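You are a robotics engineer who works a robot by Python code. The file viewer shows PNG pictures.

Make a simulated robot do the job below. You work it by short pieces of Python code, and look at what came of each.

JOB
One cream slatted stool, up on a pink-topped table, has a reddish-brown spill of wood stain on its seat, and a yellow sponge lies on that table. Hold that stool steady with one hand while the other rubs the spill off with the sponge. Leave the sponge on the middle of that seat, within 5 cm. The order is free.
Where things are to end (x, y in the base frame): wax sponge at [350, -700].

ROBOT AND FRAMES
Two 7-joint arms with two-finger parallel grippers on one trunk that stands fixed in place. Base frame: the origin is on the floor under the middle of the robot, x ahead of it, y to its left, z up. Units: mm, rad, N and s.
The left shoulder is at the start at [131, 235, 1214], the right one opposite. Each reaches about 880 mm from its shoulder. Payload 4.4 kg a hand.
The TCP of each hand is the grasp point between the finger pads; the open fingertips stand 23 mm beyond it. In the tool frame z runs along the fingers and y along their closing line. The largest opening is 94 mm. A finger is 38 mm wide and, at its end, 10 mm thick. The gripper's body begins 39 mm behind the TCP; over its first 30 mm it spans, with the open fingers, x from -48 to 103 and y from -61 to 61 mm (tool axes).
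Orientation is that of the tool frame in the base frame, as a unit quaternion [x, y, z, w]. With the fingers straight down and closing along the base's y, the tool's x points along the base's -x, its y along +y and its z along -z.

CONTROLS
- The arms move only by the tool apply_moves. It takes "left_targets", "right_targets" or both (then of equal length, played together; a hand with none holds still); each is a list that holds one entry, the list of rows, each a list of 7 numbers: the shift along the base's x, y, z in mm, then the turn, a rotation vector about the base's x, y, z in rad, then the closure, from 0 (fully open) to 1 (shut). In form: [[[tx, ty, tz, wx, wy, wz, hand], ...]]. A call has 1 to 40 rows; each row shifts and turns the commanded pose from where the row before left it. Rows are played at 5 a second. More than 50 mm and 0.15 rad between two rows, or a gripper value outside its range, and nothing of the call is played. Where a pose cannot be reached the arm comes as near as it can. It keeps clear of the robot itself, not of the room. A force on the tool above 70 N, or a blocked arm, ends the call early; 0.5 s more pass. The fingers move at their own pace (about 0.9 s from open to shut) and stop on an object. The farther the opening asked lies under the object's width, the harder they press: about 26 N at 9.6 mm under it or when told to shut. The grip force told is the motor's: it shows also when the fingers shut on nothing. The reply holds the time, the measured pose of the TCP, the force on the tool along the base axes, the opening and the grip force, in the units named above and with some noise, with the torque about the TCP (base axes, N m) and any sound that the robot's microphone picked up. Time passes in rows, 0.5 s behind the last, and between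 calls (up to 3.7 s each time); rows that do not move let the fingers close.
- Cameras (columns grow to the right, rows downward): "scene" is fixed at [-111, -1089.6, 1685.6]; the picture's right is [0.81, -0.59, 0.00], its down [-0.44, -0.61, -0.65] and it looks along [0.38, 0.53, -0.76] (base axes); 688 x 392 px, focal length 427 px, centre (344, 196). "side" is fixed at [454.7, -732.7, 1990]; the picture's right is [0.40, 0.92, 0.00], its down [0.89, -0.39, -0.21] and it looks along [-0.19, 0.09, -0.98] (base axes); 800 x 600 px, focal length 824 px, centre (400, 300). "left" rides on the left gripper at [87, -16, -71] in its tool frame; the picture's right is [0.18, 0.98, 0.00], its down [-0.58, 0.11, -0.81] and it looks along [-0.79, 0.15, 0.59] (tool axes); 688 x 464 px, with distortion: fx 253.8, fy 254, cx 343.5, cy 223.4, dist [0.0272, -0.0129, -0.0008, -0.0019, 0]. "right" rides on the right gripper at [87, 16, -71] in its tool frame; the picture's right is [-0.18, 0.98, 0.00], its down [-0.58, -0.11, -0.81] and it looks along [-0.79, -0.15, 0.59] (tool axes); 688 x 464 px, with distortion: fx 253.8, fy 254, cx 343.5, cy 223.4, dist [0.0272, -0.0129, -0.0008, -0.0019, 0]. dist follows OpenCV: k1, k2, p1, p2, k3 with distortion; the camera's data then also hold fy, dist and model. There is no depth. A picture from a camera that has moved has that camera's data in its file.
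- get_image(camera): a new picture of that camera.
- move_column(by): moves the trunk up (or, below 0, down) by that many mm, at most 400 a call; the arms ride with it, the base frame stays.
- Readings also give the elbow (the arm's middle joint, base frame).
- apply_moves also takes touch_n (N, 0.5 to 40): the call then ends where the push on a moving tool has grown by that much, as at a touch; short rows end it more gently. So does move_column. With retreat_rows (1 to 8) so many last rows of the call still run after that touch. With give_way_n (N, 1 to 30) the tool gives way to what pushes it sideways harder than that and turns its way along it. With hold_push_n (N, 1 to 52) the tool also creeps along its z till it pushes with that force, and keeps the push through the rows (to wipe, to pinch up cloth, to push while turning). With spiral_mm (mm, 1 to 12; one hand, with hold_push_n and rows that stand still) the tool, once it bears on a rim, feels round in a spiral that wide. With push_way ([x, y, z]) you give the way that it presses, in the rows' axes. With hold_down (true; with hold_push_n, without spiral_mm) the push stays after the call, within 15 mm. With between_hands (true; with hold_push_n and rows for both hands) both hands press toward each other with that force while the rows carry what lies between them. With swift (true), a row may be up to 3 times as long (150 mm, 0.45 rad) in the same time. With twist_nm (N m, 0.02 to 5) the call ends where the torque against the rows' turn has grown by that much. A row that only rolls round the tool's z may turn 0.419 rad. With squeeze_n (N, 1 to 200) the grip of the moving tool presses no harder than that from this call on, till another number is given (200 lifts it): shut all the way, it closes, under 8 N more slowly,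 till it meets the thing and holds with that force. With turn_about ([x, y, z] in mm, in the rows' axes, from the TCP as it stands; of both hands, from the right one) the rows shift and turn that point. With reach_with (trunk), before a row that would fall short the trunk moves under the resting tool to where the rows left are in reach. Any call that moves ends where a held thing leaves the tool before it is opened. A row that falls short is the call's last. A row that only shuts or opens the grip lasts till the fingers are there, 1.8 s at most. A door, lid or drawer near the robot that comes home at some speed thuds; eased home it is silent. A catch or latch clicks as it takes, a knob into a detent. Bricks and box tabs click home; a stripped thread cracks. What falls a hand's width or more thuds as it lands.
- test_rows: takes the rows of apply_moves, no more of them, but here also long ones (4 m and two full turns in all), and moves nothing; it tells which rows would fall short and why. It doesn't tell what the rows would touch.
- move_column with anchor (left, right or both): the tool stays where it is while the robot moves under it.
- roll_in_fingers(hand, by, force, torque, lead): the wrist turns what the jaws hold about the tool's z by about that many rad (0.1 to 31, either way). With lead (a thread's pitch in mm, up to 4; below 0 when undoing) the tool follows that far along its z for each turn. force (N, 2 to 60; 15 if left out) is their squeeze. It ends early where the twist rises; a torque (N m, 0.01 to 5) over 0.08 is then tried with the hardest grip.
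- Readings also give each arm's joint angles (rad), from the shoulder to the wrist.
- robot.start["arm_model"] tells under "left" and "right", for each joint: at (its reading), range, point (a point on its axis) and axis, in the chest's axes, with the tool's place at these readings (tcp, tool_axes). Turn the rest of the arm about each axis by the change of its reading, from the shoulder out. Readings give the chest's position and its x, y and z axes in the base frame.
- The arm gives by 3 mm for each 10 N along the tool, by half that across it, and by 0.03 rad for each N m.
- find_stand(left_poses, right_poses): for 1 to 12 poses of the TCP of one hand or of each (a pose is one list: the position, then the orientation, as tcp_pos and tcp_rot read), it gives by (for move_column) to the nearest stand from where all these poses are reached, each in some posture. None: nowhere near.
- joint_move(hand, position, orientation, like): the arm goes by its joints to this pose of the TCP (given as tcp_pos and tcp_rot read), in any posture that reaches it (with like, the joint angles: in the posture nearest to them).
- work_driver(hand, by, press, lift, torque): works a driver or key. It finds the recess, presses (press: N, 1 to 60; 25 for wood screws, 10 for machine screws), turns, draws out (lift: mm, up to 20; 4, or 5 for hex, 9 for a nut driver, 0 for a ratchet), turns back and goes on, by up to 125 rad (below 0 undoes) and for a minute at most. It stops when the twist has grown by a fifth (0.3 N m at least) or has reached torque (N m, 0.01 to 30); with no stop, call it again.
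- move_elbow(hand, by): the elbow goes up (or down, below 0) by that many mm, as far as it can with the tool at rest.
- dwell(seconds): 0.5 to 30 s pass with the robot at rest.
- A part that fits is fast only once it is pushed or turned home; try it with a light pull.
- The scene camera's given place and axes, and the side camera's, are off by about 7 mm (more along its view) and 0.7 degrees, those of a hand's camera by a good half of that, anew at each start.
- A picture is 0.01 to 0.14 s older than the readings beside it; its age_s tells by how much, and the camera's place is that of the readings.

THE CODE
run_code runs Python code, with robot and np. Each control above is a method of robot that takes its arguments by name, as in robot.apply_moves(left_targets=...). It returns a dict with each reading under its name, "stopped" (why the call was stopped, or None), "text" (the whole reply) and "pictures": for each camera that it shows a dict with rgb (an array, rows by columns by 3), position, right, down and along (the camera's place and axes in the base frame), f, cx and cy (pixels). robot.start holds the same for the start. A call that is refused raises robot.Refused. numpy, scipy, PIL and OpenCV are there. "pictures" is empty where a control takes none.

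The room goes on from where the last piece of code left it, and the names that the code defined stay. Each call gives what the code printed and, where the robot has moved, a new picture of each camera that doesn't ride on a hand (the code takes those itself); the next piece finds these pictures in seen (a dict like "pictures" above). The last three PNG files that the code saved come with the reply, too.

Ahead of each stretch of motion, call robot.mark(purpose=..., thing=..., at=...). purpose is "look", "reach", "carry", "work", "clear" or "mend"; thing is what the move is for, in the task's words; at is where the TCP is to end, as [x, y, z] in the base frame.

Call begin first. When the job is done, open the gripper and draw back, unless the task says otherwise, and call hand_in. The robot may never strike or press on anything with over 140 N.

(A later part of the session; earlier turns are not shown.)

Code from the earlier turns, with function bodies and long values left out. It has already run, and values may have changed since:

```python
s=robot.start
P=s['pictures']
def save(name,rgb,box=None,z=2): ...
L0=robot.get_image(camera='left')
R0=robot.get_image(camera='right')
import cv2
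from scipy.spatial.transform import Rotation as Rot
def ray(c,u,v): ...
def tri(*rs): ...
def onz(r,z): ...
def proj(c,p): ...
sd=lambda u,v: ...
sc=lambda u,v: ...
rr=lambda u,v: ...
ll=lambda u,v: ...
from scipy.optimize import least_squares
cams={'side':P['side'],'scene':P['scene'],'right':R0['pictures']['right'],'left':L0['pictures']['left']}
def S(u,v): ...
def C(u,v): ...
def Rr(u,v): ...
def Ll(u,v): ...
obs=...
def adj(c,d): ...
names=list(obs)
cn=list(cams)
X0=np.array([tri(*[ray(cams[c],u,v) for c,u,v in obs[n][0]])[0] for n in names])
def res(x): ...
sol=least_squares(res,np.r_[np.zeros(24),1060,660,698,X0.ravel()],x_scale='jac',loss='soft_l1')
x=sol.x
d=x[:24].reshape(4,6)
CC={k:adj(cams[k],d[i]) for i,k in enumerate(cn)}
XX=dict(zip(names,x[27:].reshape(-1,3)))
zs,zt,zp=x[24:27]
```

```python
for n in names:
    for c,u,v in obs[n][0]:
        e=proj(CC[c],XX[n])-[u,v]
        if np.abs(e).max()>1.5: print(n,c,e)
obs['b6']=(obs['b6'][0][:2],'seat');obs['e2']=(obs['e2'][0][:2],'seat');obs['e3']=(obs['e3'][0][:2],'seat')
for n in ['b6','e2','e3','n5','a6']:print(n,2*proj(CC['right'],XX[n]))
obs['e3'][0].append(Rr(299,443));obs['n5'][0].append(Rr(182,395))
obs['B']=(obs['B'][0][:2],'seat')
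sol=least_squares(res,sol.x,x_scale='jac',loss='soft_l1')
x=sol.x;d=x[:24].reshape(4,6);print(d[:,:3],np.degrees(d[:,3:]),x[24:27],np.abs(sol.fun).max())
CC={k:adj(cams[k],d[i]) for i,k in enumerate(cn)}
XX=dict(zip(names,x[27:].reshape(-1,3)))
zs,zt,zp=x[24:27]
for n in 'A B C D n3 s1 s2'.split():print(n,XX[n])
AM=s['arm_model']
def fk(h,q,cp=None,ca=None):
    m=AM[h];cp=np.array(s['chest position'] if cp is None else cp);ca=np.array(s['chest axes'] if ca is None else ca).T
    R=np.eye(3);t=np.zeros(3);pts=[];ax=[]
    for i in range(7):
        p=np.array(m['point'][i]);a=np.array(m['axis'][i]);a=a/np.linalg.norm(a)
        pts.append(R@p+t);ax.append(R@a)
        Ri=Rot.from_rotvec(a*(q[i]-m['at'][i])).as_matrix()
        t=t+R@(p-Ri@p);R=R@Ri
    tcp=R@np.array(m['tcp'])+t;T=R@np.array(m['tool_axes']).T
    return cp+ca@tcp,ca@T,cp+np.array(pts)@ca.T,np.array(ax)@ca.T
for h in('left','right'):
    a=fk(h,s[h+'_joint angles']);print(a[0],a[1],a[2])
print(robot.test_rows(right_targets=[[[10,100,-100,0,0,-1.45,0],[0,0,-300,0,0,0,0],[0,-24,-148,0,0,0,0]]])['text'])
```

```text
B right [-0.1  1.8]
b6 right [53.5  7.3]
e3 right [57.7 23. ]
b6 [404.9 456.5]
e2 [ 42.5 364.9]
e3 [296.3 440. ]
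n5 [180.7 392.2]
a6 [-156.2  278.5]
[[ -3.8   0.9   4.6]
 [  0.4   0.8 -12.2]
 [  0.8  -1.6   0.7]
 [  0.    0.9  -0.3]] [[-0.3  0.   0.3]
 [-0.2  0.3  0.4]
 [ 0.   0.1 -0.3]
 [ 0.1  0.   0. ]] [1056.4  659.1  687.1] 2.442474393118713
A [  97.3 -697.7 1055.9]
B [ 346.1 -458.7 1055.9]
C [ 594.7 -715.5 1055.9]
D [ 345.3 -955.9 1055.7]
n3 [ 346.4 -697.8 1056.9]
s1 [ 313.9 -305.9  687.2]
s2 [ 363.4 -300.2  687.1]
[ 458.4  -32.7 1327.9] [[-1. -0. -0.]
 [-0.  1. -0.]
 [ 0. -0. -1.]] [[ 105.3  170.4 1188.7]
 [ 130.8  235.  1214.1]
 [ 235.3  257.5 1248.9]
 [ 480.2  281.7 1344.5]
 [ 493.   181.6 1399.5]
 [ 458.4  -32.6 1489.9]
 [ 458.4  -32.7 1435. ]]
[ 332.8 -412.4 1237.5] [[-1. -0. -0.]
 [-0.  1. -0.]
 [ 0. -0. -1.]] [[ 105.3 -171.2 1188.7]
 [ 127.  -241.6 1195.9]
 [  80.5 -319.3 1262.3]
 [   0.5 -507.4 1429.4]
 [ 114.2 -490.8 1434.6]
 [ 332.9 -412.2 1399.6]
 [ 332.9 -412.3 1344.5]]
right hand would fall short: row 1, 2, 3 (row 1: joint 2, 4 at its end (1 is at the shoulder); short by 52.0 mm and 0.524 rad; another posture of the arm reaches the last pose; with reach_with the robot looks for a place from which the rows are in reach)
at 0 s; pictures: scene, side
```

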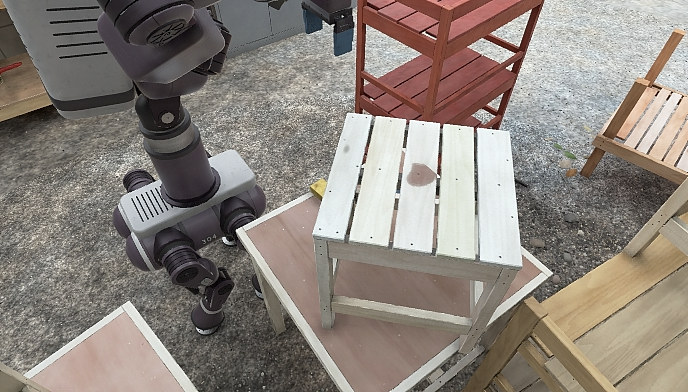

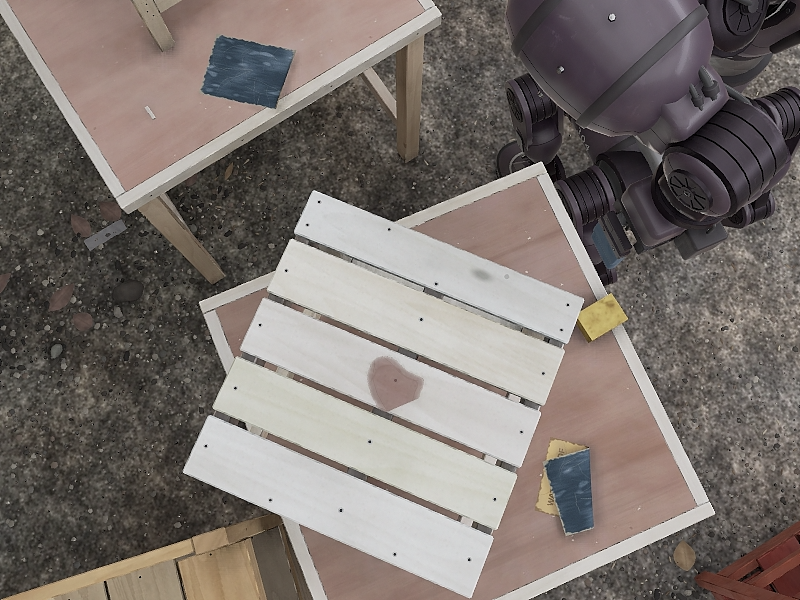

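```python
cen=(XX['A']+XX['B']+XX['C']+XX['D'])/4
eu=(XX['B']-XX['A']+XX['C']-XX['D']);eu[2]=0;hu=np.linalg.norm(eu)/4;eu/=np.linalg.norm(eu)
ev=np.array([-eu[1],eu[0],0]);hv=((XX['A']-XX['D']+XX['B']-XX['C'])@ev)/4
print(cen,eu*100,ev*100,hu,hv,np.degrees(np.arctan2(eu[1],eu[0])))
def dstool(p):
    p=np.atleast_2d(p)-cen
    q=np.c_[np.abs(p@eu)-hu,np.abs(p@ev)-hv,p[:,2]]
    return np.linalg.norm(np.maximum(q,0),axis=1)+np.minimum(q.max(1),0)
def spheres(h,q,cp=None):
    tcp,T,p,ax=fk(h,q,cp)
    out=[]
    for t in np.linspace(0,1,6): out.append((p[2]*(1-t)+p[3]*t,80))
    out.append((p[1],90))
    for t,r in zip([-.3,0,.2,.4,.6,.8,1],[70,75,80,80,75,60,58]): out.append((p[4]*(1-t)+p[5]*t,r))
    return np.array([o[0] for o in out]),np.array([o[1] for o in out])
def clear(h,q,cp=None):
    c,r=spheres(h,q,cp);return (dstool(c)-r).min()
def jac(h,q,cp=None):
    tcp,T,p,ax=fk(h,q,cp)
    return tcp,T,np.vstack([np.cross(ax,tcp-p).T/1000,ax.T])
def ik(h,pos,Rm,q0,cp=None,it=60):
    q=np.array(q0,float);rg=np.array(AM[h]['range'])
    for _ in range(it):
        tcp,T,J=jac(h,q,cp)
        e=np.r_[(pos-tcp)/1000,Rot.from_matrix(Rm@T.T).as_rotvec()]
        if np.linalg.norm(e)<2e-4:break
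        free=np.ones(7,bool)
        for k in range(3):
            Jf=J*free
            dq=Jf.T@np.linalg.solve(Jf@Jf.T+1e-4*np.eye(6),e)
            bad=((q+dq<rg[:,0])&(q<rg[:,0]+.02))|((q+dq>rg[:,1])&(q>rg[:,1]-.02))
            if not bad.any():break
            free&=~bad
        dq*=min(1,.3/max(1e-9,np.abs(dq).max()))
        q=np.clip(q+dq,rg[:,0],rg[:,1])
    return q,np.linalg.norm(e)
Rdown=Rot.from_quat([0,1,0,0]).as_matrix()
def Rz(a):return Rot.from_rotvec([0,0,np.radians(a)]).as_matrix()
Rg=Rz(-83)@Rdown;pg=np.array([343,-337.5,691.])
rng=np.random.default_rng(0)
def manifold(h,pos,Rm,cp=None,n=40):
    rg=np.array(AM[h]['range']);out=[]
    for _ in range(n):
        q,e=ik(h,pos,Rm,rng.uniform(rg[:,0],rg[:,1]),cp)
        if e<1e-3: out.append(q)
    return out
cp0=np.array(s['chest position'])
for up in(0,180):
    cp=cp0+[0,0,up];print('up',up)
    M=manifold('right',pg,Rg,cp)
    for q in sorted(M,key=lambda q:q[2]): print(np.round(q,2).tolist(),fk('right',q,cp)[2][3],round(clear('right',q,cp)))
```

```text
[ 345.9 -706.9 1055.9] [72.1 69.3  0. ] [-69.3  72.1   0. ] 172.83987326546898 178.84741077836716 43.898136287371265
up 0
[1.35, 1.14, -2.33, 2.08, 0.5, -0.63, -2.98] [ 379.  -516.4 1148.2] -59
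[1.21, 1.22, -2.14, 2.09, -2.56, 0.7, -0.02] [ 346.2 -540.5 1134.5] -87
[1.09, 1.26, -1.98, 2.09, -2.52, 0.75, -0.14] [ 321.5 -554.7 1122.9] -100
[1.07, 1.27, -1.95, 2.09, 0.63, -0.76, 2.98] [ 316.4 -557.2 1120.4] -99
[1.01, 1.28, -1.88, 2.09, 0.65, -0.79, 2.94] [ 305.2 -562.4 1114.8] -96
[0.79, 1.3, -1.59, 2.1, 0.69, -0.88, 2.78] [ 264.7 -576.4 1092.4] -83
[0.12, 1.09, -0.72, 2.08, -2.45, 1.22, -0.82] [ 124.7 -566.9  995. ] -12
[-0.05, 0.87, -0.43, 2.07, -2.53, 1.39, -1.05] [  63.2 -523.4  939.9] 26
[-0.08, 0.81, -0.36, 2.07, -2.55, 1.43, -1.11] [  49.8 -508.1  926.2] 32
[-0.14, 0.61, -0.2, 2.07, -2.65, 1.54, -1.3] [  18.9 -456.   890. ] 49
[-0.16, 0.4, -0.05, 2.07, 0.37, -1.64, 1.63] [  -0.1 -390.   858.4] 63
[-0.16, 0.3, 0.01, 2.06, -2.84, 1.67, -1.61] [  -3.4 -357.9  847.2] 63
[-0.16, 0.3, 0.02, 2.06, -2.84, 1.68, -1.62] [  -3.6 -354.7  846.2] 63
[-0.16, 0.28, 0.03, 2.06, -2.85, 1.68, -1.63] [  -3.7 -350.7  845. ] 63
[-0.11, -0.06, 0.28, 2.07, 0.04, -1.74, 1.14] [  13.7 -231.3  824.7] 63
[-0.07, -0.18, 0.38, 2.07, -0.06, -1.74, 1.0] [  30.5 -188.8  824.9] 63
[0.02, -0.35, 0.56, 2.08, -0.19, -1.72, 0.8] [  63.3 -132.8  832.6] 63
[0.05, -0.39, 0.61, 2.08, -0.22, -1.71, 0.75] [  72.8 -120.2  835.8] 63
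[1.47, -0.4, 2.51, 2.08, 2.48, 1.13, 2.79] [ 393.   -39.1 1023. ] 63
[1.48, -0.39, 2.53, 2.08, 2.48, 1.12, 2.78] [ 396.4  -41.2 1025.6] 63
[1.48, -0.39, 2.53, 2.08, -0.66, -1.12, -0.37] [ 396.8  -41.4 1026. ] 63
[1.49, -0.38, 2.53, 2.08, -0.66, -1.12, -0.37] [ 397.4  -41.8 1026.5] 63
[1.49, -0.38, 2.55, 2.08, 2.48, 1.11, 2.76] [ 399.9  -43.5 1028.4] 63
[1.5, -0.36, 2.57, 2.08, -0.66, -1.1, -0.4] [ 404.4  -46.5 1032.1] 63
up 180
[1.18, 0.64, -2.57, 1.48, 0.12, -0.36, -2.31] [ 414.8 -393.1 1188. ] 17
[1.17, 0.64, -2.56, 1.48, 0.12, -0.36, -2.32] [ 414.7 -393.4 1188. ] 16
[1.14, 0.69, -2.48, 1.48, 0.23, -0.37, -2.5] [ 403.7 -411.3 1186.7] 4
[1.12, 0.71, -2.44, 1.48, 0.27, -0.37, -2.58] [ 398.5 -418.6 1185.9] -1
[1.12, 0.72, -2.43, 1.48, -2.86, 0.38, 0.54] [ 397.  -420.7 1185.6] -3
[0.93, 0.86, -2.08, 1.49, -2.61, 0.48, 0.0] [ 343.3 -472.8 1172.6] -57
[0.85, 0.9, -1.94, 1.49, 0.59, -0.52, 2.98] [ 319.9 -487.1 1165.4] -67
[0.77, 0.92, -1.82, 1.5, -2.52, 0.57, -0.27] [ 300.5 -496.3 1158.7] -62
[0.75, 0.92, -1.78, 1.5, 0.63, -0.58, 2.83] [ 293.4 -499.1 1156.2] -60
[0.71, 0.93, -1.72, 1.5, 0.63, -0.6, 2.78] [ 283.4 -502.5 1152.5] -57
[0.53, 0.93, -1.43, 1.5, -2.49, 0.7, -0.58] [ 235.  -511.6 1133.1] -37
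[0.5, 0.92, -1.39, 1.5, -2.49, 0.72, -0.61] [ 228.1 -512.  1130.2] -33
[0.49, 0.92, -1.36, 1.5, -2.49, 0.73, -0.63] [ 223.4 -512.1 1128.1] -31
[-0.04, 0.4, -0.24, 1.47, -2.8, 1.14, -1.51] [  44.8 -383.  1024.5] 61
[-0.05, 0.36, -0.19, 1.47, -2.82, 1.15, -1.55] [  40.9 -370.8 1020.6] 63
[-0.06, 0.32, -0.14, 1.47, -2.85, 1.17, -1.6] [  37.7 -358.  1016.8] 63
[0.02, -0.16, 0.46, 1.48, -0.06, -1.23, 0.99] [  60.2 -198.5  998.6] 63
[0.03, -0.19, 0.5, 1.48, -0.08, -1.23, 0.96] [  64.4 -190.5  999.2] 63
[0.1, -0.28, 0.66, 1.48, -0.15, -1.21, 0.83] [  85.2 -159.9 1003.1] 63
[0.11, -0.3, 0.7, 1.48, -0.17, -1.21, 0.81] [  89.7 -154.4 1004.2] 63
[0.13, -0.32, 0.75, 1.49, -0.19, -1.2, 0.77] [  96.4 -146.8 1005.8] 63
[0.18, -0.36, 0.84, 1.49, -0.22, -1.19, 0.71] [ 109.7 -133.5 1009.4] 63
[0.99, -0.4, 2.19, 1.49, -0.56, -0.9, -0.07] [ 313.   -84.9 1089.2] 63
[1.05, -0.36, 2.29, 1.49, 2.57, 0.86, 3.0] [ 330.1  -91.6 1097.5] 63
[1.08, -0.34, 2.35, 1.49, 2.56, 0.85, 2.96] [ 338.7  -95.6 1101.9] 63
[1.16, -0.25, 2.53, 1.48, 2.53, 0.78, 2.82] [ 369.  -114.9 1118. ] 63
[1.17, -0.24, 2.54, 1.48, 2.53, 0.77, 2.81] [ 371.4 -116.8 1119.3] 63
at 0 s; pictures: none, as the robot has not moved
```

```python
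HB=np.array([[x,y,z] for x in(-48,0,50,103) for y in(-61,0,61) for z in(-39,-70,-100)]+[[x,y,z] for x in(-19,19) for y in(-57,0,57) for z in(0,33)],float)
def clear2(h,q,cp=None):
    tcp,T,p,ax=fk(h,q,cp)
    c,r=spheres(h,q,cp)
    return (dstool(c)-r).min(),dstool(tcp+HB@T.T).min(),tcp,p[3],T
q0=np.array(s['right_joint angles'])
def show(h,qs,cp=None,n=8):
    for a,b in zip(qs[:-1],qs[1:]):
        for t in np.linspace(0,1,n+1):
            c=clear2(h,a*(1-t)+b*t,cp);print(round(t,2),round(c[0]),round(c[1]),'tcp',c[2],'elb',c[3],'z',np.round(c[4][:,2],2).tolist())
ppre=pg+[0,25,110]
for up in(0,180):
  cp=cp0+[0,0,up]
  for seed in([-0.16,0.4,-0.05,2.07,-2.75,1.64,-1.5],[-0.16,0.4,-0.05,2.07,0.37,-1.64,1.63]):
    q,e=ik('right',ppre,Rg,seed,cp);print(up,np.round(q,2).tolist(),e);show('right',[q0,q],cp)
print('other table',onz(ray(CC['side'],122,205),659),onz(ray(CC['side'],440,15),659),onz(ray(CC['side'],165,47),659))
print('shelf foot',tri(rr(990,122),ll(747,122)),tri(rr(820,177),ll(585,112)),'top',tri(rr(1322,515),ll(805,468)))
```

```text
0 [-0.1, 0.42, -0.01, 2.35, -2.7, 1.97, -1.39] 1.3117074316003785e-06
0.0 249 149 tcp [ 332.8 -412.4 1237.5] elb [   0.5 -507.4 1429.4] z [-0.0, -0.0, -1.0]
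0.12 232 98 tcp [ 371.4 -412.5 1179.6] elb [  84.3 -554.9 1398.2] z [-0.09, -0.11, -0.99]
0.25 164 46 tcp [ 403.  -402.6 1116.2] elb [ 153.4 -588.9 1335.4] z [-0.1, -0.17, -0.98]
0.38 92 51 tcp [ 424.4 -383.7 1051.3] elb [ 198.1 -606.5 1248.5] z [-0.07, -0.17, -0.98]
0.5 12 56 tcp [ 434.  -359.7  989.8] elb [ 212.7 -605.3 1148.7] z [-0.01, -0.12, -0.99]
0.62 -79 83 tcp [ 431.9 -336.7  934.6] elb [ 196.5 -583.4 1048.5] z [0.04, -0.06, -1.0]
0.75 -27 91 tcp [ 417.7 -320.3  885.8] elb [ 153.6 -540.4  960.1] z [0.07, -0.01, -1.0]
0.88 25 72 tcp [ 389.3 -313.1  841.6] elb [  92.4 -477.4  893.4] z [0.07, 0.01, -1.0]
1.0 73 98 tcp [ 343.  -312.5  801. ] elb [  24.3 -397.3  854.9] z [-0.0, -0.0, -1.0]
0 [-0.1, 0.41, -0.01, 2.35, 0.43, -1.98, 1.74] 1.4044823279881707e-06
0.0 249 149 tcp [ 332.8 -412.4 1237.5] elb [   0.5 -507.4 1429.4] z [-0.0, -0.0, -1.0]
0.12 232 141 tcp [ 410.7 -323.9 1195.9] elb [  84.6 -555.1 1398. ] z [0.15, 0.43, -0.89]
0.25 164 167 tcp [ 466.1 -249.1 1183.4] elb [ 154.  -589.2 1334.7] z [0.28, 0.78, -0.56]
0.38 91 211 tcp [ 516.4 -218.2 1181.8] elb [ 198.7 -606.6 1247.3] z [0.5, 0.85, -0.18]
0.5 11 213 tcp [ 561.8 -236.8 1156.7] elb [ 213.2 -604.9 1146.9] z [0.77, 0.63, 0.04]
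0.62 -78 155 tcp [ 581.9 -284.2 1085.4] elb [ 196.6 -582.5 1046.4] z [0.96, 0.26, -0.07]
0.75 -26 89 tcp [ 551.9 -326.7  977. ] elb [ 153.4 -538.7  957.9] z [0.9, -0.05, -0.44]
0.88 26 84 tcp [ 465.5 -337.7  868.6] elb [  91.9 -474.8  891.5] z [0.54, -0.14, -0.83]
1.0 74 98 tcp [ 343.  -312.5  801. ] elb [  23.8 -393.9  853.5] z [-0.0, -0.0, -1.0]
180 [-0.14, 0.35, -0.14, 1.88, -2.86, 1.47, -1.5] 1.441440774352836e-07
0.0 354 329 tcp [ 332.8 -412.4 1417.5] elb [   0.5 -507.4 1609.4] z [-0.0, -0.0, -1.0]
0.12 353 278 tcp [ 394.4 -423.7 1362.7] elb [  87.1 -556.7 1576. ] z [-0.02, -0.08, -1.0]
0.25 341 213 tcp [ 447.2 -422.4 1292.1] elb [ 157.5 -591.1 1508.9] z [0.0, -0.09, -1.0]
0.38 255 145 tcp [ 484.3 -411.1 1210.4] elb [ 201.2 -607.5 1416.8] z [0.04, -0.06, -1.0]
0.5 158 105 tcp [ 501.9 -394.1 1123.4] elb [ 212.3 -603.1 1312.3] z [0.09, -0.0, -1.0]
0.62 60 80 tcp [ 497.9 -375.3 1035.5] elb [ 190.7 -576.2 1209.4] z [0.12, 0.04, -0.99]
0.75 -24 86 tcp [ 470.6 -356.8  949.8] elb [ 141.9 -526.5 1121.4] z [0.13, 0.06, -0.99]
0.88 10 56 tcp [ 418.9 -337.3  869.8] elb [  76.1 -455.8 1058.9] z [0.1, 0.04, -0.99]
1.0 85 98 tcp [ 343.  -312.5  801. ] elb [   6.6 -367.9 1027.7] z [-0.0, -0.0, -1.0]
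180 [-0.14, 0.34, -0.13, 1.88, 0.28, -1.47, 1.63] 1.3464876585815687e-07
0.0 354 329 tcp [ 332.8 -412.4 1417.5] elb [   0.5 -507.4 1609.4] z [-0.0, -0.0, -1.0]
0.12 353 285 tcp [ 419.7 -345.3 1377.8] elb [  87.3 -556.9 1575.8] z [0.13, 0.41, -0.9]
0.25 341 299 tcp [ 490.8 -288.4 1352.7] elb [ 157.9 -591.3 1508.3] z [0.27, 0.74, -0.62]
0.38 255 303 tcp [ 555.8 -266.8 1328.1] elb [ 201.6 -607.6 1415.8] z [0.48, 0.83, -0.27]
0.5 157 253 tcp [ 610.2 -287.3 1276. ] elb [ 212.5 -602.8 1310.9] z [0.75, 0.65, -0.05]
0.62 59 164 tcp [ 631.8 -333.2 1176.6] elb [ 190.6 -575.4 1207.7] z [0.95, 0.3, -0.12]
0.75 -24 85 tcp [ 594.6 -371.4 1037.9] elb [ 141.5 -525.1 1119.8] z [0.89, -0.03, -0.45]
0.88 11 80 tcp [ 490.8 -369.1  897. ] elb [  75.5 -453.8 1057.6] z [0.54, -0.16, -0.83]
1.0 85 98 tcp [ 343.  -312.5  801. ] elb [   5.9 -365.3 1026.9] z [-0.0, -0.0, -1.0]
other table [-156.7 -991.7  659. ] [-267.1 -350.   659. ] [-405.1 -823.7  659. ]
shelf foot (array([884.5, 201.9,  -2. ]), array([1.9, 1.9])) (array([ 921.4, -188.8,   33.7]), array([3.7, 3.7])) top (array([ 861.5,  196.4, 1042.7]), array([4.4, 4.4]))
at 0 s; pictures: none, as the robot has not moved
```

```python
def onplane(r,n,off):
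    o,d=r;t=(off-(o-cen)@n)/(d@n);p=o+t*d;return np.array([(p-cen)@eu,(p-cen)@ev,p[2]])
for nm,(u,v) in dict(legtopL=(592,280),legtopR=(828,452),seatcorner=(830,500),apbotleg=(650,140),apbot=(632,128),aptop=(570,268),apbot2=(470,0),legL0=(715,0),legR0=(935,0)).items():
    print(nm,onplane(ray(CC['right'],180+u/7-.5,v/7-.5),ev,hv))
for nm,(u,v) in dict(l1=(372,630),l2=(428,640),apb=(437,710),foot1=(408,993),foot2=(447,993),str1=(452,890),str2=(458,932),apb2=(1100,808),footD=(1000,1095),footD2=(955,1090)).items():
    print(nm,onplane(ray(CC['scene'],*C(u,v)[1:]),eu,-hu))
print('table',onz(ray(CC['side'],*S(98,405)[1:]),zt),onz(ray(CC['scene'],*C(1332,773)[1:]),zt))
st=[(565,540),(590,555),(610,578),(650,587),(660,605),(648,645),(572,680),(545,668),(520,610),(524,565),(545,545)]
ST=np.array([onz(ray(CC['side'],*S(u,v)[1:]),zs) for u,v in st]);print(ST[:,:2],np.c_[(ST-cen)@eu,(ST-cen)@ev])
save('a.png',P['scene']['rgb'],(420,300,520,392),10)
def frame(z,x):
    z=np.array(z,float);z/=np.linalg.norm(z);x=np.array(x,float);x-=z*(x@z);x/=np.linalg.norm(x);return np.c_[x,np.cross(z,x),z]
def pose(p,Rm):return list(map(float,p))+list(map(float,Rot.from_matrix(Rm).as_quat()))
legc=cen+eu*(hu-20)+ev*(hv-12)
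for nm,p,Rm in [('leg -ev up',np.r_[legc[:2],930],frame(-ev,[0,0,1])),('leg -ev dn',np.r_[legc[:2],930],frame(-ev,[0,0,-1])),
  ('leg -eu up',np.r_[legc[:2],960],frame(-eu,[0,0,1])),('leg -eu dn',np.r_[legc[:2],960],frame(-eu,[0,0,-1])),
  ('apron',cen+eu*(hu-75)+ev*(hv-5)+[0,0,-35],frame(-ev,eu)),('apron2',cen+eu*(hu-75)+ev*(hv-5)+[0,0,-35],frame(-ev,-eu)),
  ('press',np.array([350,-485,1080.]),frame([0,-1,-1],[0,0,1]))]:
    print(nm,p,robot.find_stand(left_poses=[pose(p,Rm)])['text'])
```

```text
legtopL [ 137.7  178.8 1041. ]
legtopR [ 171.2  178.8 1041.8]
seatcorner [ 172.9  178.8 1053.7]
apbotleg [136.9 178.8 990.3]
apbot [134.3 178.8 990.8]
aptop [ 135.   178.8 1041.9]
apbot2 [110.8 178.8 989.5]
legL0 [136.7 178.8 922.4]
legR0 [171.5 178.8 832.7]
l1 [-172.8  178.9 1045.9]
l2 [-172.8  153.4 1044.8]
apb [-172.8  151.   987.8]
foot1 [-172.8  179.5  654.4]
foot2 [-172.8  154.6  665. ]
str1 [-172.8  148.1  804.9]
str2 [-172.8  145.8  753.3]
apb2 [-172.8 -151.2  994. ]
footD [-172.8 -179.7  661. ]
footD2 [-172.8 -154.3  656.5]
table [  53.1 -930.5  659.1] [ 689.1 -933.3  659.1]
[[ 316.4 -696.6]
 [ 327.3 -688.8]
 [ 340.7 -684.6]
 [ 351.7 -669.5]
 [ 361.1 -668.6]
 [ 375.6 -681. ]
 [ 376.4 -718.9]
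 [ 366.5 -728. ]
 [ 337.8 -728.1]
 [ 319.5 -718.4]
 [ 314.8 -705.9]] [[-14.1  27.9]
 [ -0.8  25.9]
 [ 11.7  19.7]
 [ 30.2  22.9]
 [ 37.5  17.1]
 [ 39.4  -1.9]
 [ 13.7 -29.7]
 [  0.3 -29.5]
 [-20.5  -9.7]
 [-26.9  10. ]
 [-21.7  22.2]]
leg -ev up [ 340.3 -480.7  930. ] by: None
leg -ev dn [ 340.3 -480.7  930. ] by: None
leg -eu up [ 340.3 -480.7  960. ] by: None
leg -eu dn [ 340.3 -480.7  960. ] by: None
apron [ 295.8 -513.8 1020.9] by: None
apron2 [ 295.8 -513.8 1020.9] by: None
press [ 350. -485. 1080.] by: None
at 0 s; pictures: scene, side, a.png
```

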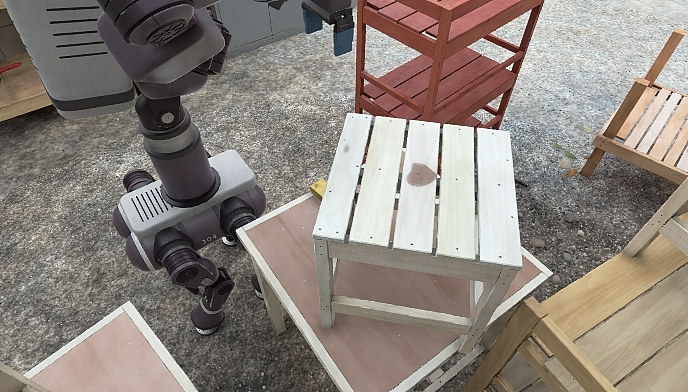

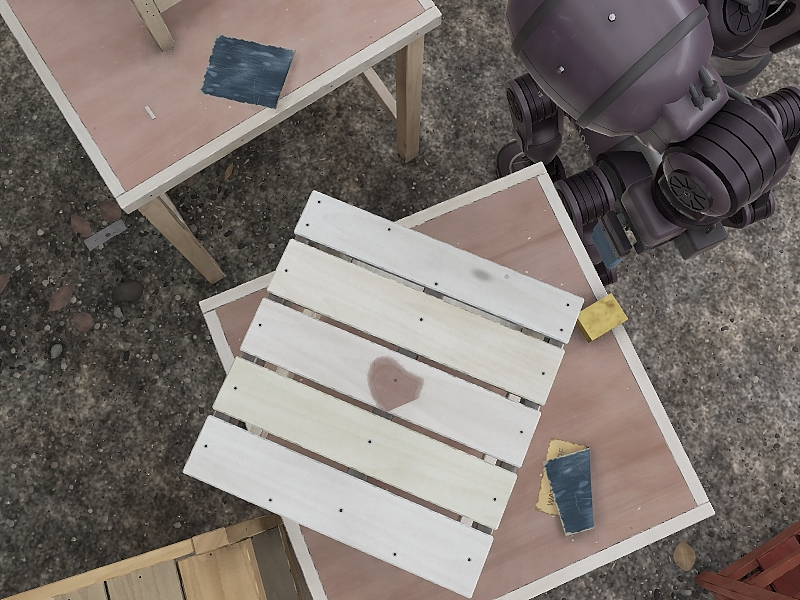

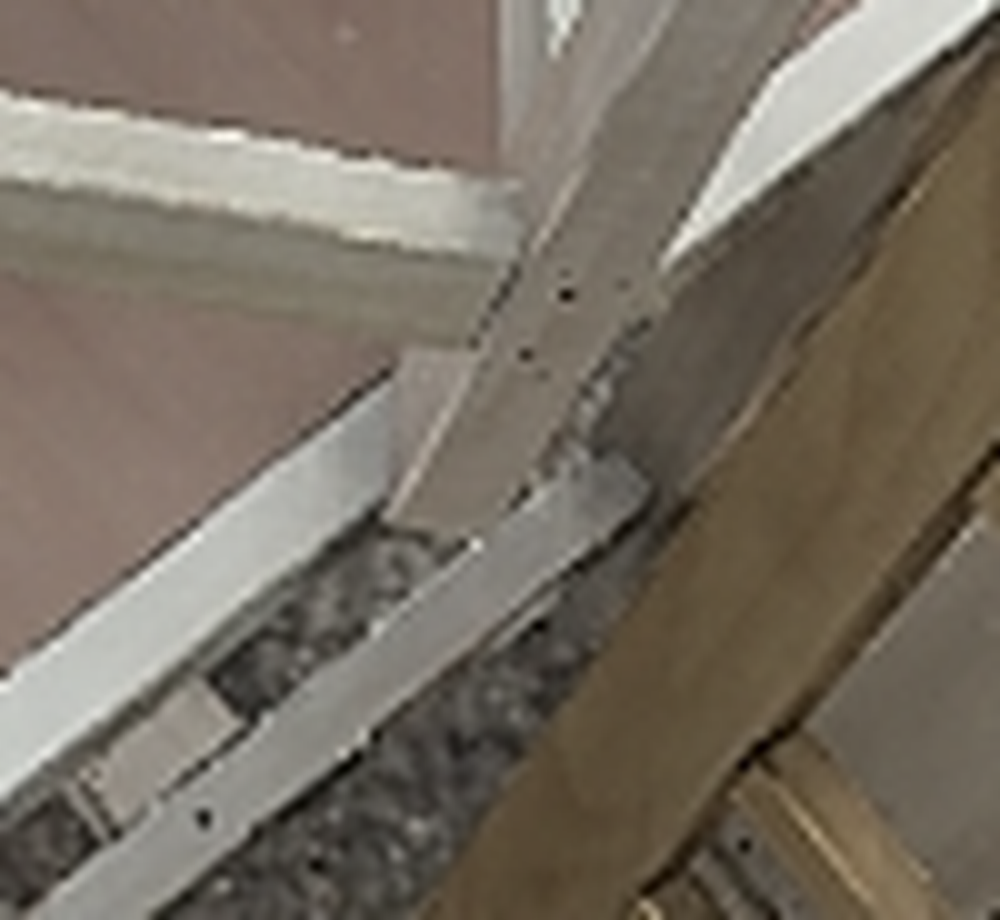

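```python
ql0=np.array(s['left_joint angles'])
cands=[]
for nm,p,Rm in [('leg -ev up',np.r_[legc[:2],930],frame(-ev,[0,0,1])),
  ('leg -y up',np.r_[legc[:2],960],frame([0,-1,0],[0,0,1])),
  ('leg -y up 20',np.r_[legc[:2],950],frame([0,-1,-.36],[0,0,1])),
  ('apron',cen+eu*(hu-75)+ev*(hv-5)+[0,0,-35],frame(-ev,eu)),
  ('press45',np.array([350,-470,1085.]),frame([0,-1,-1],[0,0,1])),
  ('press25',np.array([350,-465,1085.]),frame([0,-1,-.46],[0,0,1])),
  ('press25b',np.array([350,-465,1085.]),frame([0.25,-1,-.46],[0,0,1]))]:
  for up in (0,-180):
    cp=cp0+[0,0,up];M=manifold('left',p,Rm,cp,n=14);print(nm,up,len(M))
    for q in sorted(M,key=lambda q:-q[1])[:3]: print('   ',np.round(q,2).tolist(),fk('left',q,cp)[2][3],fk('left',q,cp)[2][5])
  dp=p-np.array(s['left_tcp_pos']);w=Rot.from_matrix(Rm@Rdown.T).as_rotvec()
  print(robot.test_rows(left_targets=[[[*dp,*w,0]]])['text'], robot.find_stand(left_poses=[pose(p,Rm)])['text'])
```

```text
leg -ev up 0 0
leg -ev up -180 0
left hand would fall short: row 1 (row 1: joint 5 at its end (1 is at the shoulder); short by 192.0 mm and 0.803 rad; no clear posture reaches the last pose from here; with reach_with the robot looks for a place from which the rows are in reach) by: None
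leg -y up 0 7
    [1.77, -0.35, -1.81, 1.12, 2.14, 0.56, 2.66] [ 395.1  -17.5 1123.4] [ 340.3 -318.7  960. ]
    [1.09, -0.38, -1.23, 1.12, 0.46, -0.08, -2.92] [326.2  28.  958.7] [ 340.3 -318.7  959.9]
    [1.02, -0.4, -1.17, 1.12, 0.87, -0.11, 2.86] [311.8  27.1 948.1] [ 340.4 -318.6  959.9]
leg -y up -180 7
    [1.88, -0.18, -1.39, 1.38, 2.79, 0.38, 1.91] [ 432.8   12.9 1003.7] [ 340.3 -318.7  960. ]
    [1.85, -0.19, -1.36, 1.37, 2.83, 0.37, 1.83] [432.6  14.  994.6] [ 340.3 -318.7  960. ]
    [1.49, -0.31, -1.09, 1.37, -2.85, 0.37, 0.73] [397.9  14.6 882.3] [ 340.3 -318.7  960. ]
left hand would fall short: row 1 (row 1: the arm would meet the robot's body; short by 53.0 mm and 0.192 rad; no clear posture reaches the last pose from here; with reach_with the robot looks for a place from which the rows are in reach) by: None
leg -y up 20 0 3
    [1.67, -0.31, -1.58, 1.17, 0.14, -0.28, -1.81] [ 402.6   -0.9 1101.6] [ 340.3 -328.3 1004.8]
    [1.43, -0.33, -1.39, 1.17, 0.5, -0.36, -2.51] [ 383.4   14.5 1037.6] [ 340.3 -328.3 1004.8]
    [2.01, -0.35, -1.85, 1.17, -0.46, -0.34, -0.71] [ 387.3  -38.7 1190.3] [ 340.3 -328.3 1004.8]
leg -y up 20 -180 5
    [2.43, -0.16, -1.71, 1.35, -0.17, -0.26, -0.68] [ 372.6  -22.7 1166.3] [ 340.3 -328.2 1004.8]
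    [1.98, -0.18, -1.33, 1.35, 0.7, -0.42, -2.15] [ 428.6    5.7 1037.6] [ 340.3 -328.3 1004.8]
    [2.55, -0.18, -1.81, 1.35, 2.69, 0.3, 2.9] [ 344.6  -35.  1190.4] [ 340.3 -328.3 1004.8]
left hand would fall short: row 1 (row 1: the arm would meet the robot's body; short by 79.0 mm and 0.244 rad; no clear posture reaches the last pose from here; with reach_with the robot looks for a place from which the rows are in reach) by: None
apron 0 0
apron -180 3
    [2.78, -0.4, -1.57, 1.19, -2.54, 1.12, -2.52] [ 247.2  -95.6 1181.6] [ 183.5 -396.6 1021.1]
    [2.78, -0.4, -1.57, 1.19, -2.54, 1.12, -2.52] [ 247.2  -95.6 1181.6] [ 183.5 -396.6 1021.1]
    [2.78, -0.4, -1.57, 1.19, 0.6, -1.12, 0.62] [ 247.2  -95.6 1181.6] [ 183.6 -396.6 1021.1]
left hand would fall short: row 1 (row 1: the arm would meet the robot's body; short by 318.0 mm and 1.396 rad; no clear posture reaches the last pose from here; with reach_with the robot looks for a place from which the rows are in reach) by: None
press45 0 5
    [2.62, -0.24, -1.86, 1.2, 2.71, -0.2, 2.97] [ 320.2  -54.  1369. ] [ 350.  -355.4 1199.5]
    [2.64, -0.25, -1.88, 1.2, 2.85, -0.19, 2.86] [ 314.4  -56.4 1372. ] [ 350.  -355.4 1199.5]
    [2.74, -0.28, -1.97, 1.2, 0.35, 0.2, -0.81] [ 288.1  -66.9 1382.3] [ 350.  -355.3 1199.5]
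press45 -180 3
    [2.75, -0.07, -1.68, 1.09, 2.73, -0.53, 2.98] [ 304.9  -16.8 1260.6] [ 350.  -355.4 1199.5]
    [2.94, -0.12, -1.95, 1.09, -2.86, -0.52, 2.56] [ 247.5  -33.9 1280.7] [ 350.  -355.4 1199.5]
    [2.32, -0.15, -1.1, 1.09, -1.46, 0.91, 0.25] [ 388.1  -13.7 1152.2] [ 350.  -355.4 1199.5]
left hand would fall short: row 1 (row 1: the arm would meet the robot's body; short by 139.0 mm and 0.471 rad; no clear posture reaches the last pose from here; with reach_with the robot looks for a place from which the rows are in reach) by: None
press25 0 5
    [2.12, -0.14, -1.55, 1.37, 0.59, -0.31, -1.8] [ 423.     3.4 1262.1] [ 350.  -317.8 1152.6]
    [2.19, -0.14, -1.61, 1.37, 0.46, -0.27, -1.58] [ 414.6   -2.3 1282.1] [ 350.  -317.8 1152.6]
    [2.39, -0.16, -1.77, 1.37, -0.12, -0.23, -0.75] [ 380.8  -21.7 1331.3] [ 350.  -317.7 1152.7]
press25 -180 4
    [2.72, 0.01, -1.72, 1.34, 0.73, 0.03, -1.31] [ 323.3    7.5 1270.7] [ 350.  -317.8 1152.6]
    [2.73, 0.01, -1.73, 1.34, -2.17, -0.04, 1.6] [ 320.5    6.7 1272.3] [ 350.  -317.8 1152.7]
    [1.83, -0.31, -0.74, 1.32, -2.2, 0.98, 0.31] [408.8 -14.9 993.7] [ 350.  -317.8 1152.7]
left hand would fall short: row 1 (row 1: the arm would meet the robot's body; short by 47.0 mm and 0.175 rad; no clear posture reaches the last pose from here; with reach_with the robot looks for a place from which the rows are in reach) by: None
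press25b 0 2
    [1.99, -0.19, -1.42, 1.41, -2.65, 0.67, 1.35] [ 425.     1.  1215.4] [ 314.1 -321.5 1151. ]
    [1.36, -0.4, -1.02, 1.4, 0.36, -0.95, -2.6] [ 365.4    0.2 1031.3] [ 314.1 -321.4 1151. ]
press25b -180 6
    [2.92, -0.03, -1.84, 1.38, 0.44, -0.14, -0.69] [ 259.6  -11.6 1297.5] [ 314.1 -321.4 1151. ]
    [2.93, -0.04, -1.86, 1.38, 0.35, -0.13, -0.57] [ 254.9  -13.1 1298.7] [ 314.1 -321.4 1151. ]
    [2.97, -0.05, -1.89, 1.38, 0.09, -0.12, -0.28] [ 243.9  -16.5 1301. ] [ 314.2 -321.4 1151. ]
left hand would fall short: row 1 (row 1: the arm would meet the robot's body; short by 56.0 mm and 0.227 rad; no clear posture reaches the last pose from here; with reach_with the robot looks for a place from which the rows are in reach) by: None
at 0 s; pictures: scene, side
```

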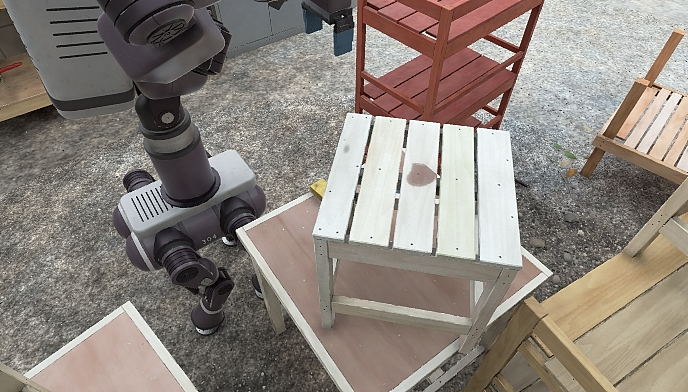

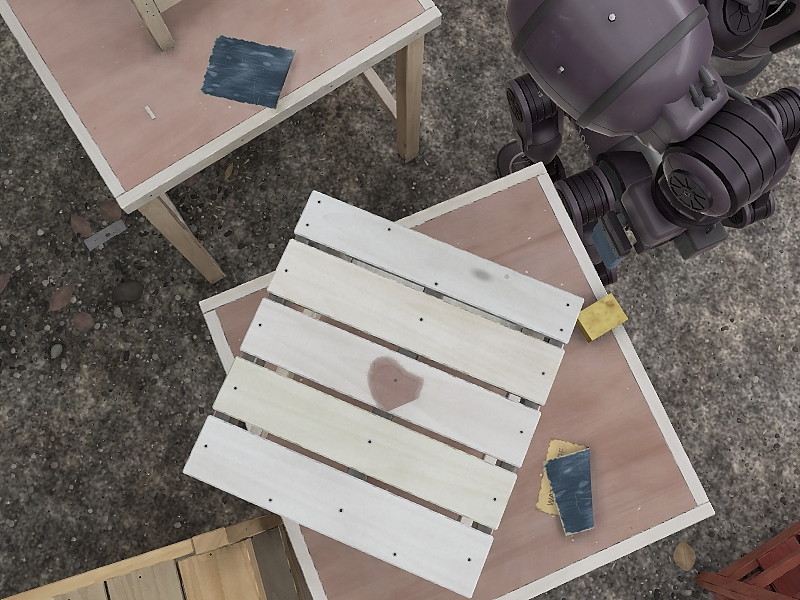

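```python
import time,re
Bc=cen+eu*hu+ev*hv;print(Bc)
pl0=np.array(s['left_tcp_pos'])
def probe(target,Rm,back=120,step=10,n=16):
    z=Rm[:,2];p=target-z*back
    rows=[[*(p-pl0),*Rot.from_matrix(Rm@Rdown.T).as_rotvec(),0]]+[[*(z*step),0,0,0,0]]*n
    r=robot.test_rows(left_targets=[[list(map(float,a)) for a in rows]])
    return r
t0=time.time()
for zz in(1060,950,850):
    for dz in([0,-1,0],[-.4,-1,0],[-.9,-1,0],[-.3,-1,-.4]):
        r=probe(np.r_[Bc[:2],zz],frame(dz,[0,0,1]))
        print(zz,dz,r['text'][:230])
print(r.keys(),time.time()-t0)
```

```text
[ 346.4 -458.2 1055.9]
1060 [0, -1, 0] left hand would fall short: row 12, 13, 14, 15, 16, 17 (row 12: the arm would meet the robot's body; short by 6.0 mm and 0.0 rad; no clear posture reaches the last pose from here; with reach_with the robot looks for a place from w
1060 [-0.4, -1, 0] left hand would fall short: row 12, 13, 14, 15, 16, 17 (row 12: the arm would meet the robot's body; short by 8.0 mm and 0.0 rad; no clear posture reaches the last pose from here; with reach_with the robot looks for a place from w
1060 [-0.9, -1, 0] left hand would fall short: row 7, 8, 9, 10, 11, 12, 13, 14, 15, 16, 17 (row 7: the arm would meet the robot's body; short by 6.0 mm and 0.0 rad; no clear posture reaches the last pose from here; with reach_with the robot looks fo
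1060 [-0.3, -1, -0.4] left hand would fall short: row 12, 13, 14, 15, 16, 17 (row 12: the arm would meet the robot's body; short by 11.0 mm and 0.0 rad; no clear posture reaches the last pose from here; with reach_with the robot looks for a place from 
950 [0, -1, 0] left hand would fall short: row 11, 12, 13, 14, 15, 16, 17 (row 11: the arm would meet the robot's body; short by 9.0 mm and 0.0 rad; no clear posture reaches the last pose from here; with reach_with the robot looks for a place fr
950 [-0.4, -1, 0] left hand would fall short: row 7, 10, 11, 12, 13, 14, 15, 16, 17 (row 7: the arm would meet the robot's body; short by 10.0 mm and 0.0 rad; no clear posture reaches the last pose from here; with reach_with the robot looks for a p
950 [-0.9, -1, 0] left hand would fall short: row 3, 4, 5, 6, 7, 8, 9, 10, 11, 12, 13, 14, 15, 16, 17 (row 3: the arm would meet the robot's body; short by 8.0 mm and 0.0 rad; no clear posture reaches the last pose from here; with reach_with the ro
950 [-0.3, -1, -0.4] left hand would fall short: row 11, 12, 13, 14, 15, 16, 17 (row 11: the arm would meet the robot's body; short by 11.0 mm and 0.0 rad; no clear posture reaches the last pose from here; with reach_with the robot looks for a place f
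850 [0, -1, 0] left hand would fall short: row 6, 7, 8, 9, 10, 11, 12, 13, 14, 15, 16, 17 (row 6: the arm would meet the robot's body; short by 10.0 mm and 0.0 rad; no clear posture reaches the last pose from here; with reach_with the robot look
850 [-0.4, -1, 0] left hand would fall short: row 4, 5, 6, 7, 8, 9, 10, 11, 12, 13, 14, 15, 16, 17 (row 4: the arm would meet the robot's body; short by 11.0 mm and 0.0 rad; no clear posture reaches the last pose from here; with reach_with the robo
850 [-0.9, -1, 0] left hand would fall short: row 1, 2, 3, 4, 5, 6, 7, 8, 9, 10, 11, 12, 13, 14, 15, 16, 17 (row 1: the arm would meet the robot's body; short by 49.0 mm and 0.14 rad; no clear posture reaches the last pose from here; with reach_wit
850 [-0.3, -1, -0.4] left hand would fall short: row 9, 10, 11, 12, 13, 14, 15, 16, 17 (row 9: the arm would meet the robot's body; short by 10.0 mm and 0.0 rad; no clear posture reaches the last pose from here; with reach_with the robot looks for a p
dict_keys(['stopped', 'text', 'left hand would fall short', 'pictures']) 10.039162874221802
at 0 s; pictures: scene, side
```

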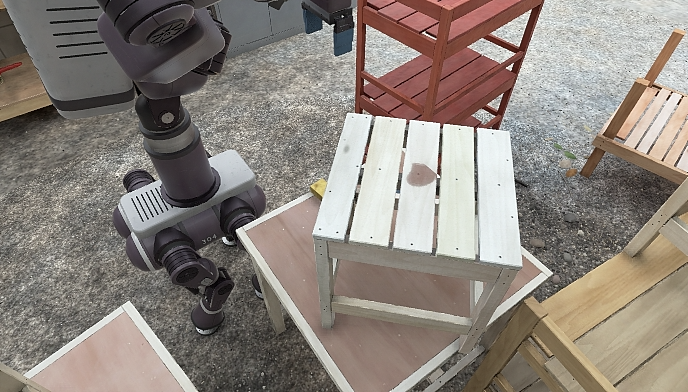

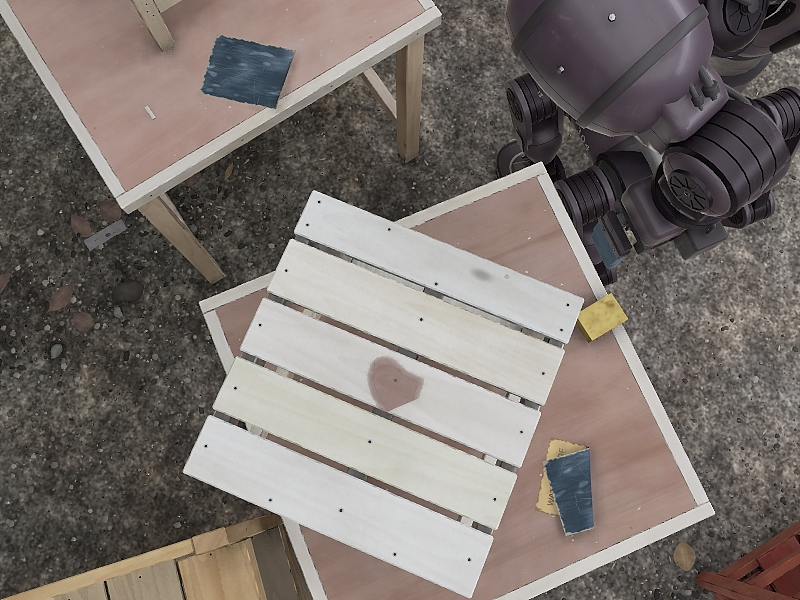

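```python
t0=time.time()
for zz in(1075,960):
    for dz in([0,-1,0],[-.25,-1,0],[0,-1,-.3],[-.2,-1,-.5]):
        Rm=frame(dz,[0,0,1]);out=[]
        for dy in(20,10,0,-10,-20):
            r=robot.find_stand(left_poses=[pose([Bc[0],Bc[1]+dy,zz],Rm)]);out.append((dy,r['by']))
            if r['by'] is None:break
        print(zz,dz,out,round(time.time()-t0))
```

```text
1075 [0, -1, 0] [(20, None)] 0
1075 [-0.25, -1, 0] [(20, 0.0), (10, 0.0), (0, None)] 0
1075 [0, -1, -0.3] [(20, None)] 1
1075 [-0.2, -1, -0.5] [(20, None)] 1
960 [0, -1, 0] [(20, None)] 1
960 [-0.25, -1, 0] [(20, None)] 1
960 [0, -1, -0.3] [(20, None)] 1
960 [-0.2, -1, -0.5] [(20, None)] 1
at 0 s; pictures: scene, side
```

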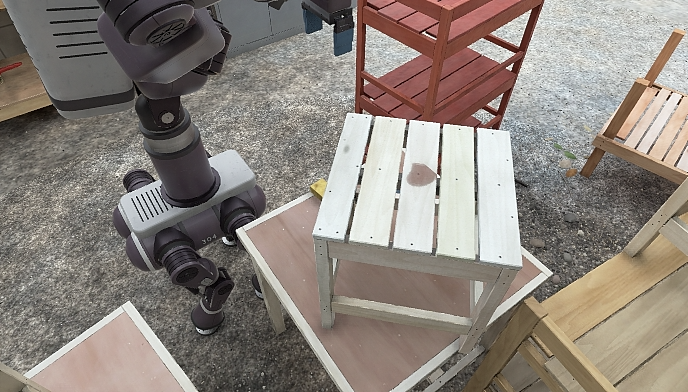

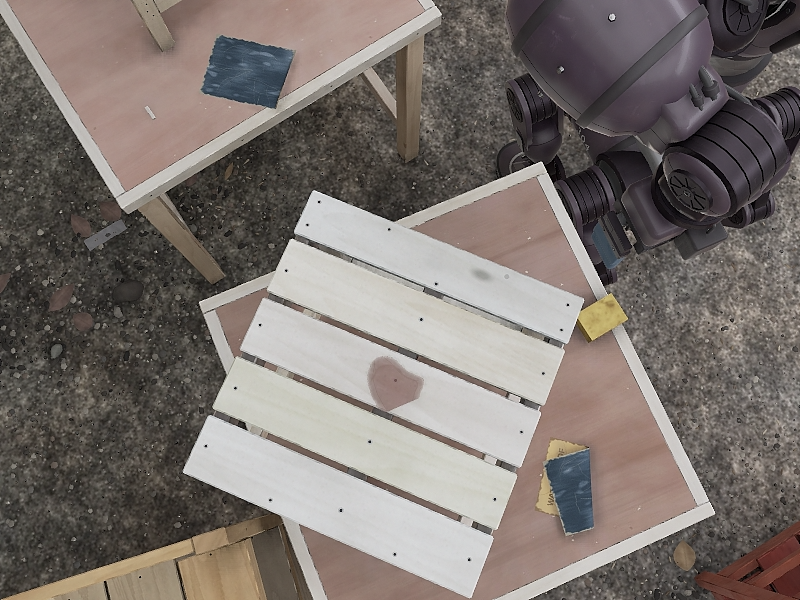

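```python
pr0=np.array(s['right_tcp_pos'])
def limit(xx,zz,Rm,y0=-380,step=8,n=20):
    p=np.array([xx,y0,zz])
    rows=[[0]*7,[*(p-pl0),*Rot.from_matrix(Rm@Rdown.T).as_rotvec(),0]]+[[0,-step,0,0,0,0,0]]*n
    rr_=[[0,-330,0,0,0,0,0]]+[[0]*7]*(n+1)
    r=robot.test_rows(left_targets=[[list(map(float,a)) for a in rows]],right_targets=[rr_])
    t=r.get('left hand would fall short')
    if not t: return ('all',y0-step*n)
    m=re.search(r'\(row (\d+): (.*?); short by ([\d.]+) mm and ([\d.]+)',t)
    k=int(m[1]);return (round(y0-(k-2)*step+float(m[3])),k,m[2][-12:],m[4])
t0=time.time()
for zz in(1000,1070,1130,1200,1270):
    for dz in([0,-1,0],[-.25,-1,0],[-.45,-1,0]):
        print(zz,dz,[limit(xx,zz,frame(dz,[0,0,1])) for xx in(346,380,420)])
print(time.time()-t0)
```

```text
1000 [0, -1, 0] [(-438, 10, "robot's body", '0.0'), (-444, 11, "robot's body", '0.0'), (-445, 11, "robot's body", '0.0')]
1000 [-0.25, -1, 0] [(-396, 5, "robot's body", '0.0'), (-404, 6, "robot's body", '0.0'), (-419, 8, "robot's body", '0.0')]
1000 [-0.45, -1, 0] [(-420, 8, "robot's body", '0.0'), (-427, 9, "robot's body", '0.0'), (-429, 9, "robot's body", '0.0')]
1070 [0, -1, 0] [(-445, 11, "robot's body", '0.0'), (-452, 12, "robot's body", '0.0'), (-456, 12, "robot's body", '0.0')]
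1070 [-0.25, -1, 0] [(-449, 12, "robot's body", '0.0'), (-451, 12, "robot's body", '0.0'), (-452, 12, "robot's body", '0.0')]
1070 [-0.45, -1, 0] [(-444, 11, "robot's body", '0.0'), (-444, 11, "robot's body", '0.0'), (-441, 11, "robot's body", '0.0')]
1130 [0, -1, 0] [(-444, 11, "robot's body", '0.0'), (-451, 12, "robot's body", '0.0'), (-456, 12, "robot's body", '0.0')]
1130 [-0.25, -1, 0] [(-450, 12, "robot's body", '0.0'), (-453, 12, "robot's body", '0.0'), (-451, 12, "robot's body", '0.0')]
1130 [-0.45, -1, 0] [(-445, 11, "robot's body", '0.0'), (-446, 11, "robot's body", '0.0'), (-444, 11, "robot's body", '0.0')]
1200 [0, -1, 0] [(-421, 8, "robot's body", '0.0'), (-437, 10, "robot's body", '0.0'), (-444, 11, "robot's body", '0.0')]
1200 [-0.25, -1, 0] [(-444, 11, "robot's body", '0.0'), (-448, 11, "robot's body", '0.0'), (-444, 11, "robot's body", '0.0')]
1200 [-0.45, -1, 0] [(-430, 9, "robot's body", '0.0'), (-427, 9, "robot's body", '0.0'), (-439, 10, "robot's body", '0.0')]
1270 [0, -1, 0] [(-412, 7, "robot's body", '0.0'), (-429, 9, "robot's body", '0.0'), (-438, 10, "robot's body", '0.0')]
1270 [-0.25, -1, 0] [(-433, 10, "robot's body", '0.0'), (-436, 10, "robot's body", '0.0'), (-441, 10, "robot's body", '0.0')]
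1270 [-0.45, -1, 0] [(-428, 9, "robot's body", '0.0'), (-428, 9, "robot's body", '0.0'), (-425, 9, "robot's body", '0.0')]
111.82179117202759
at 0 s; pictures: scene, side
```

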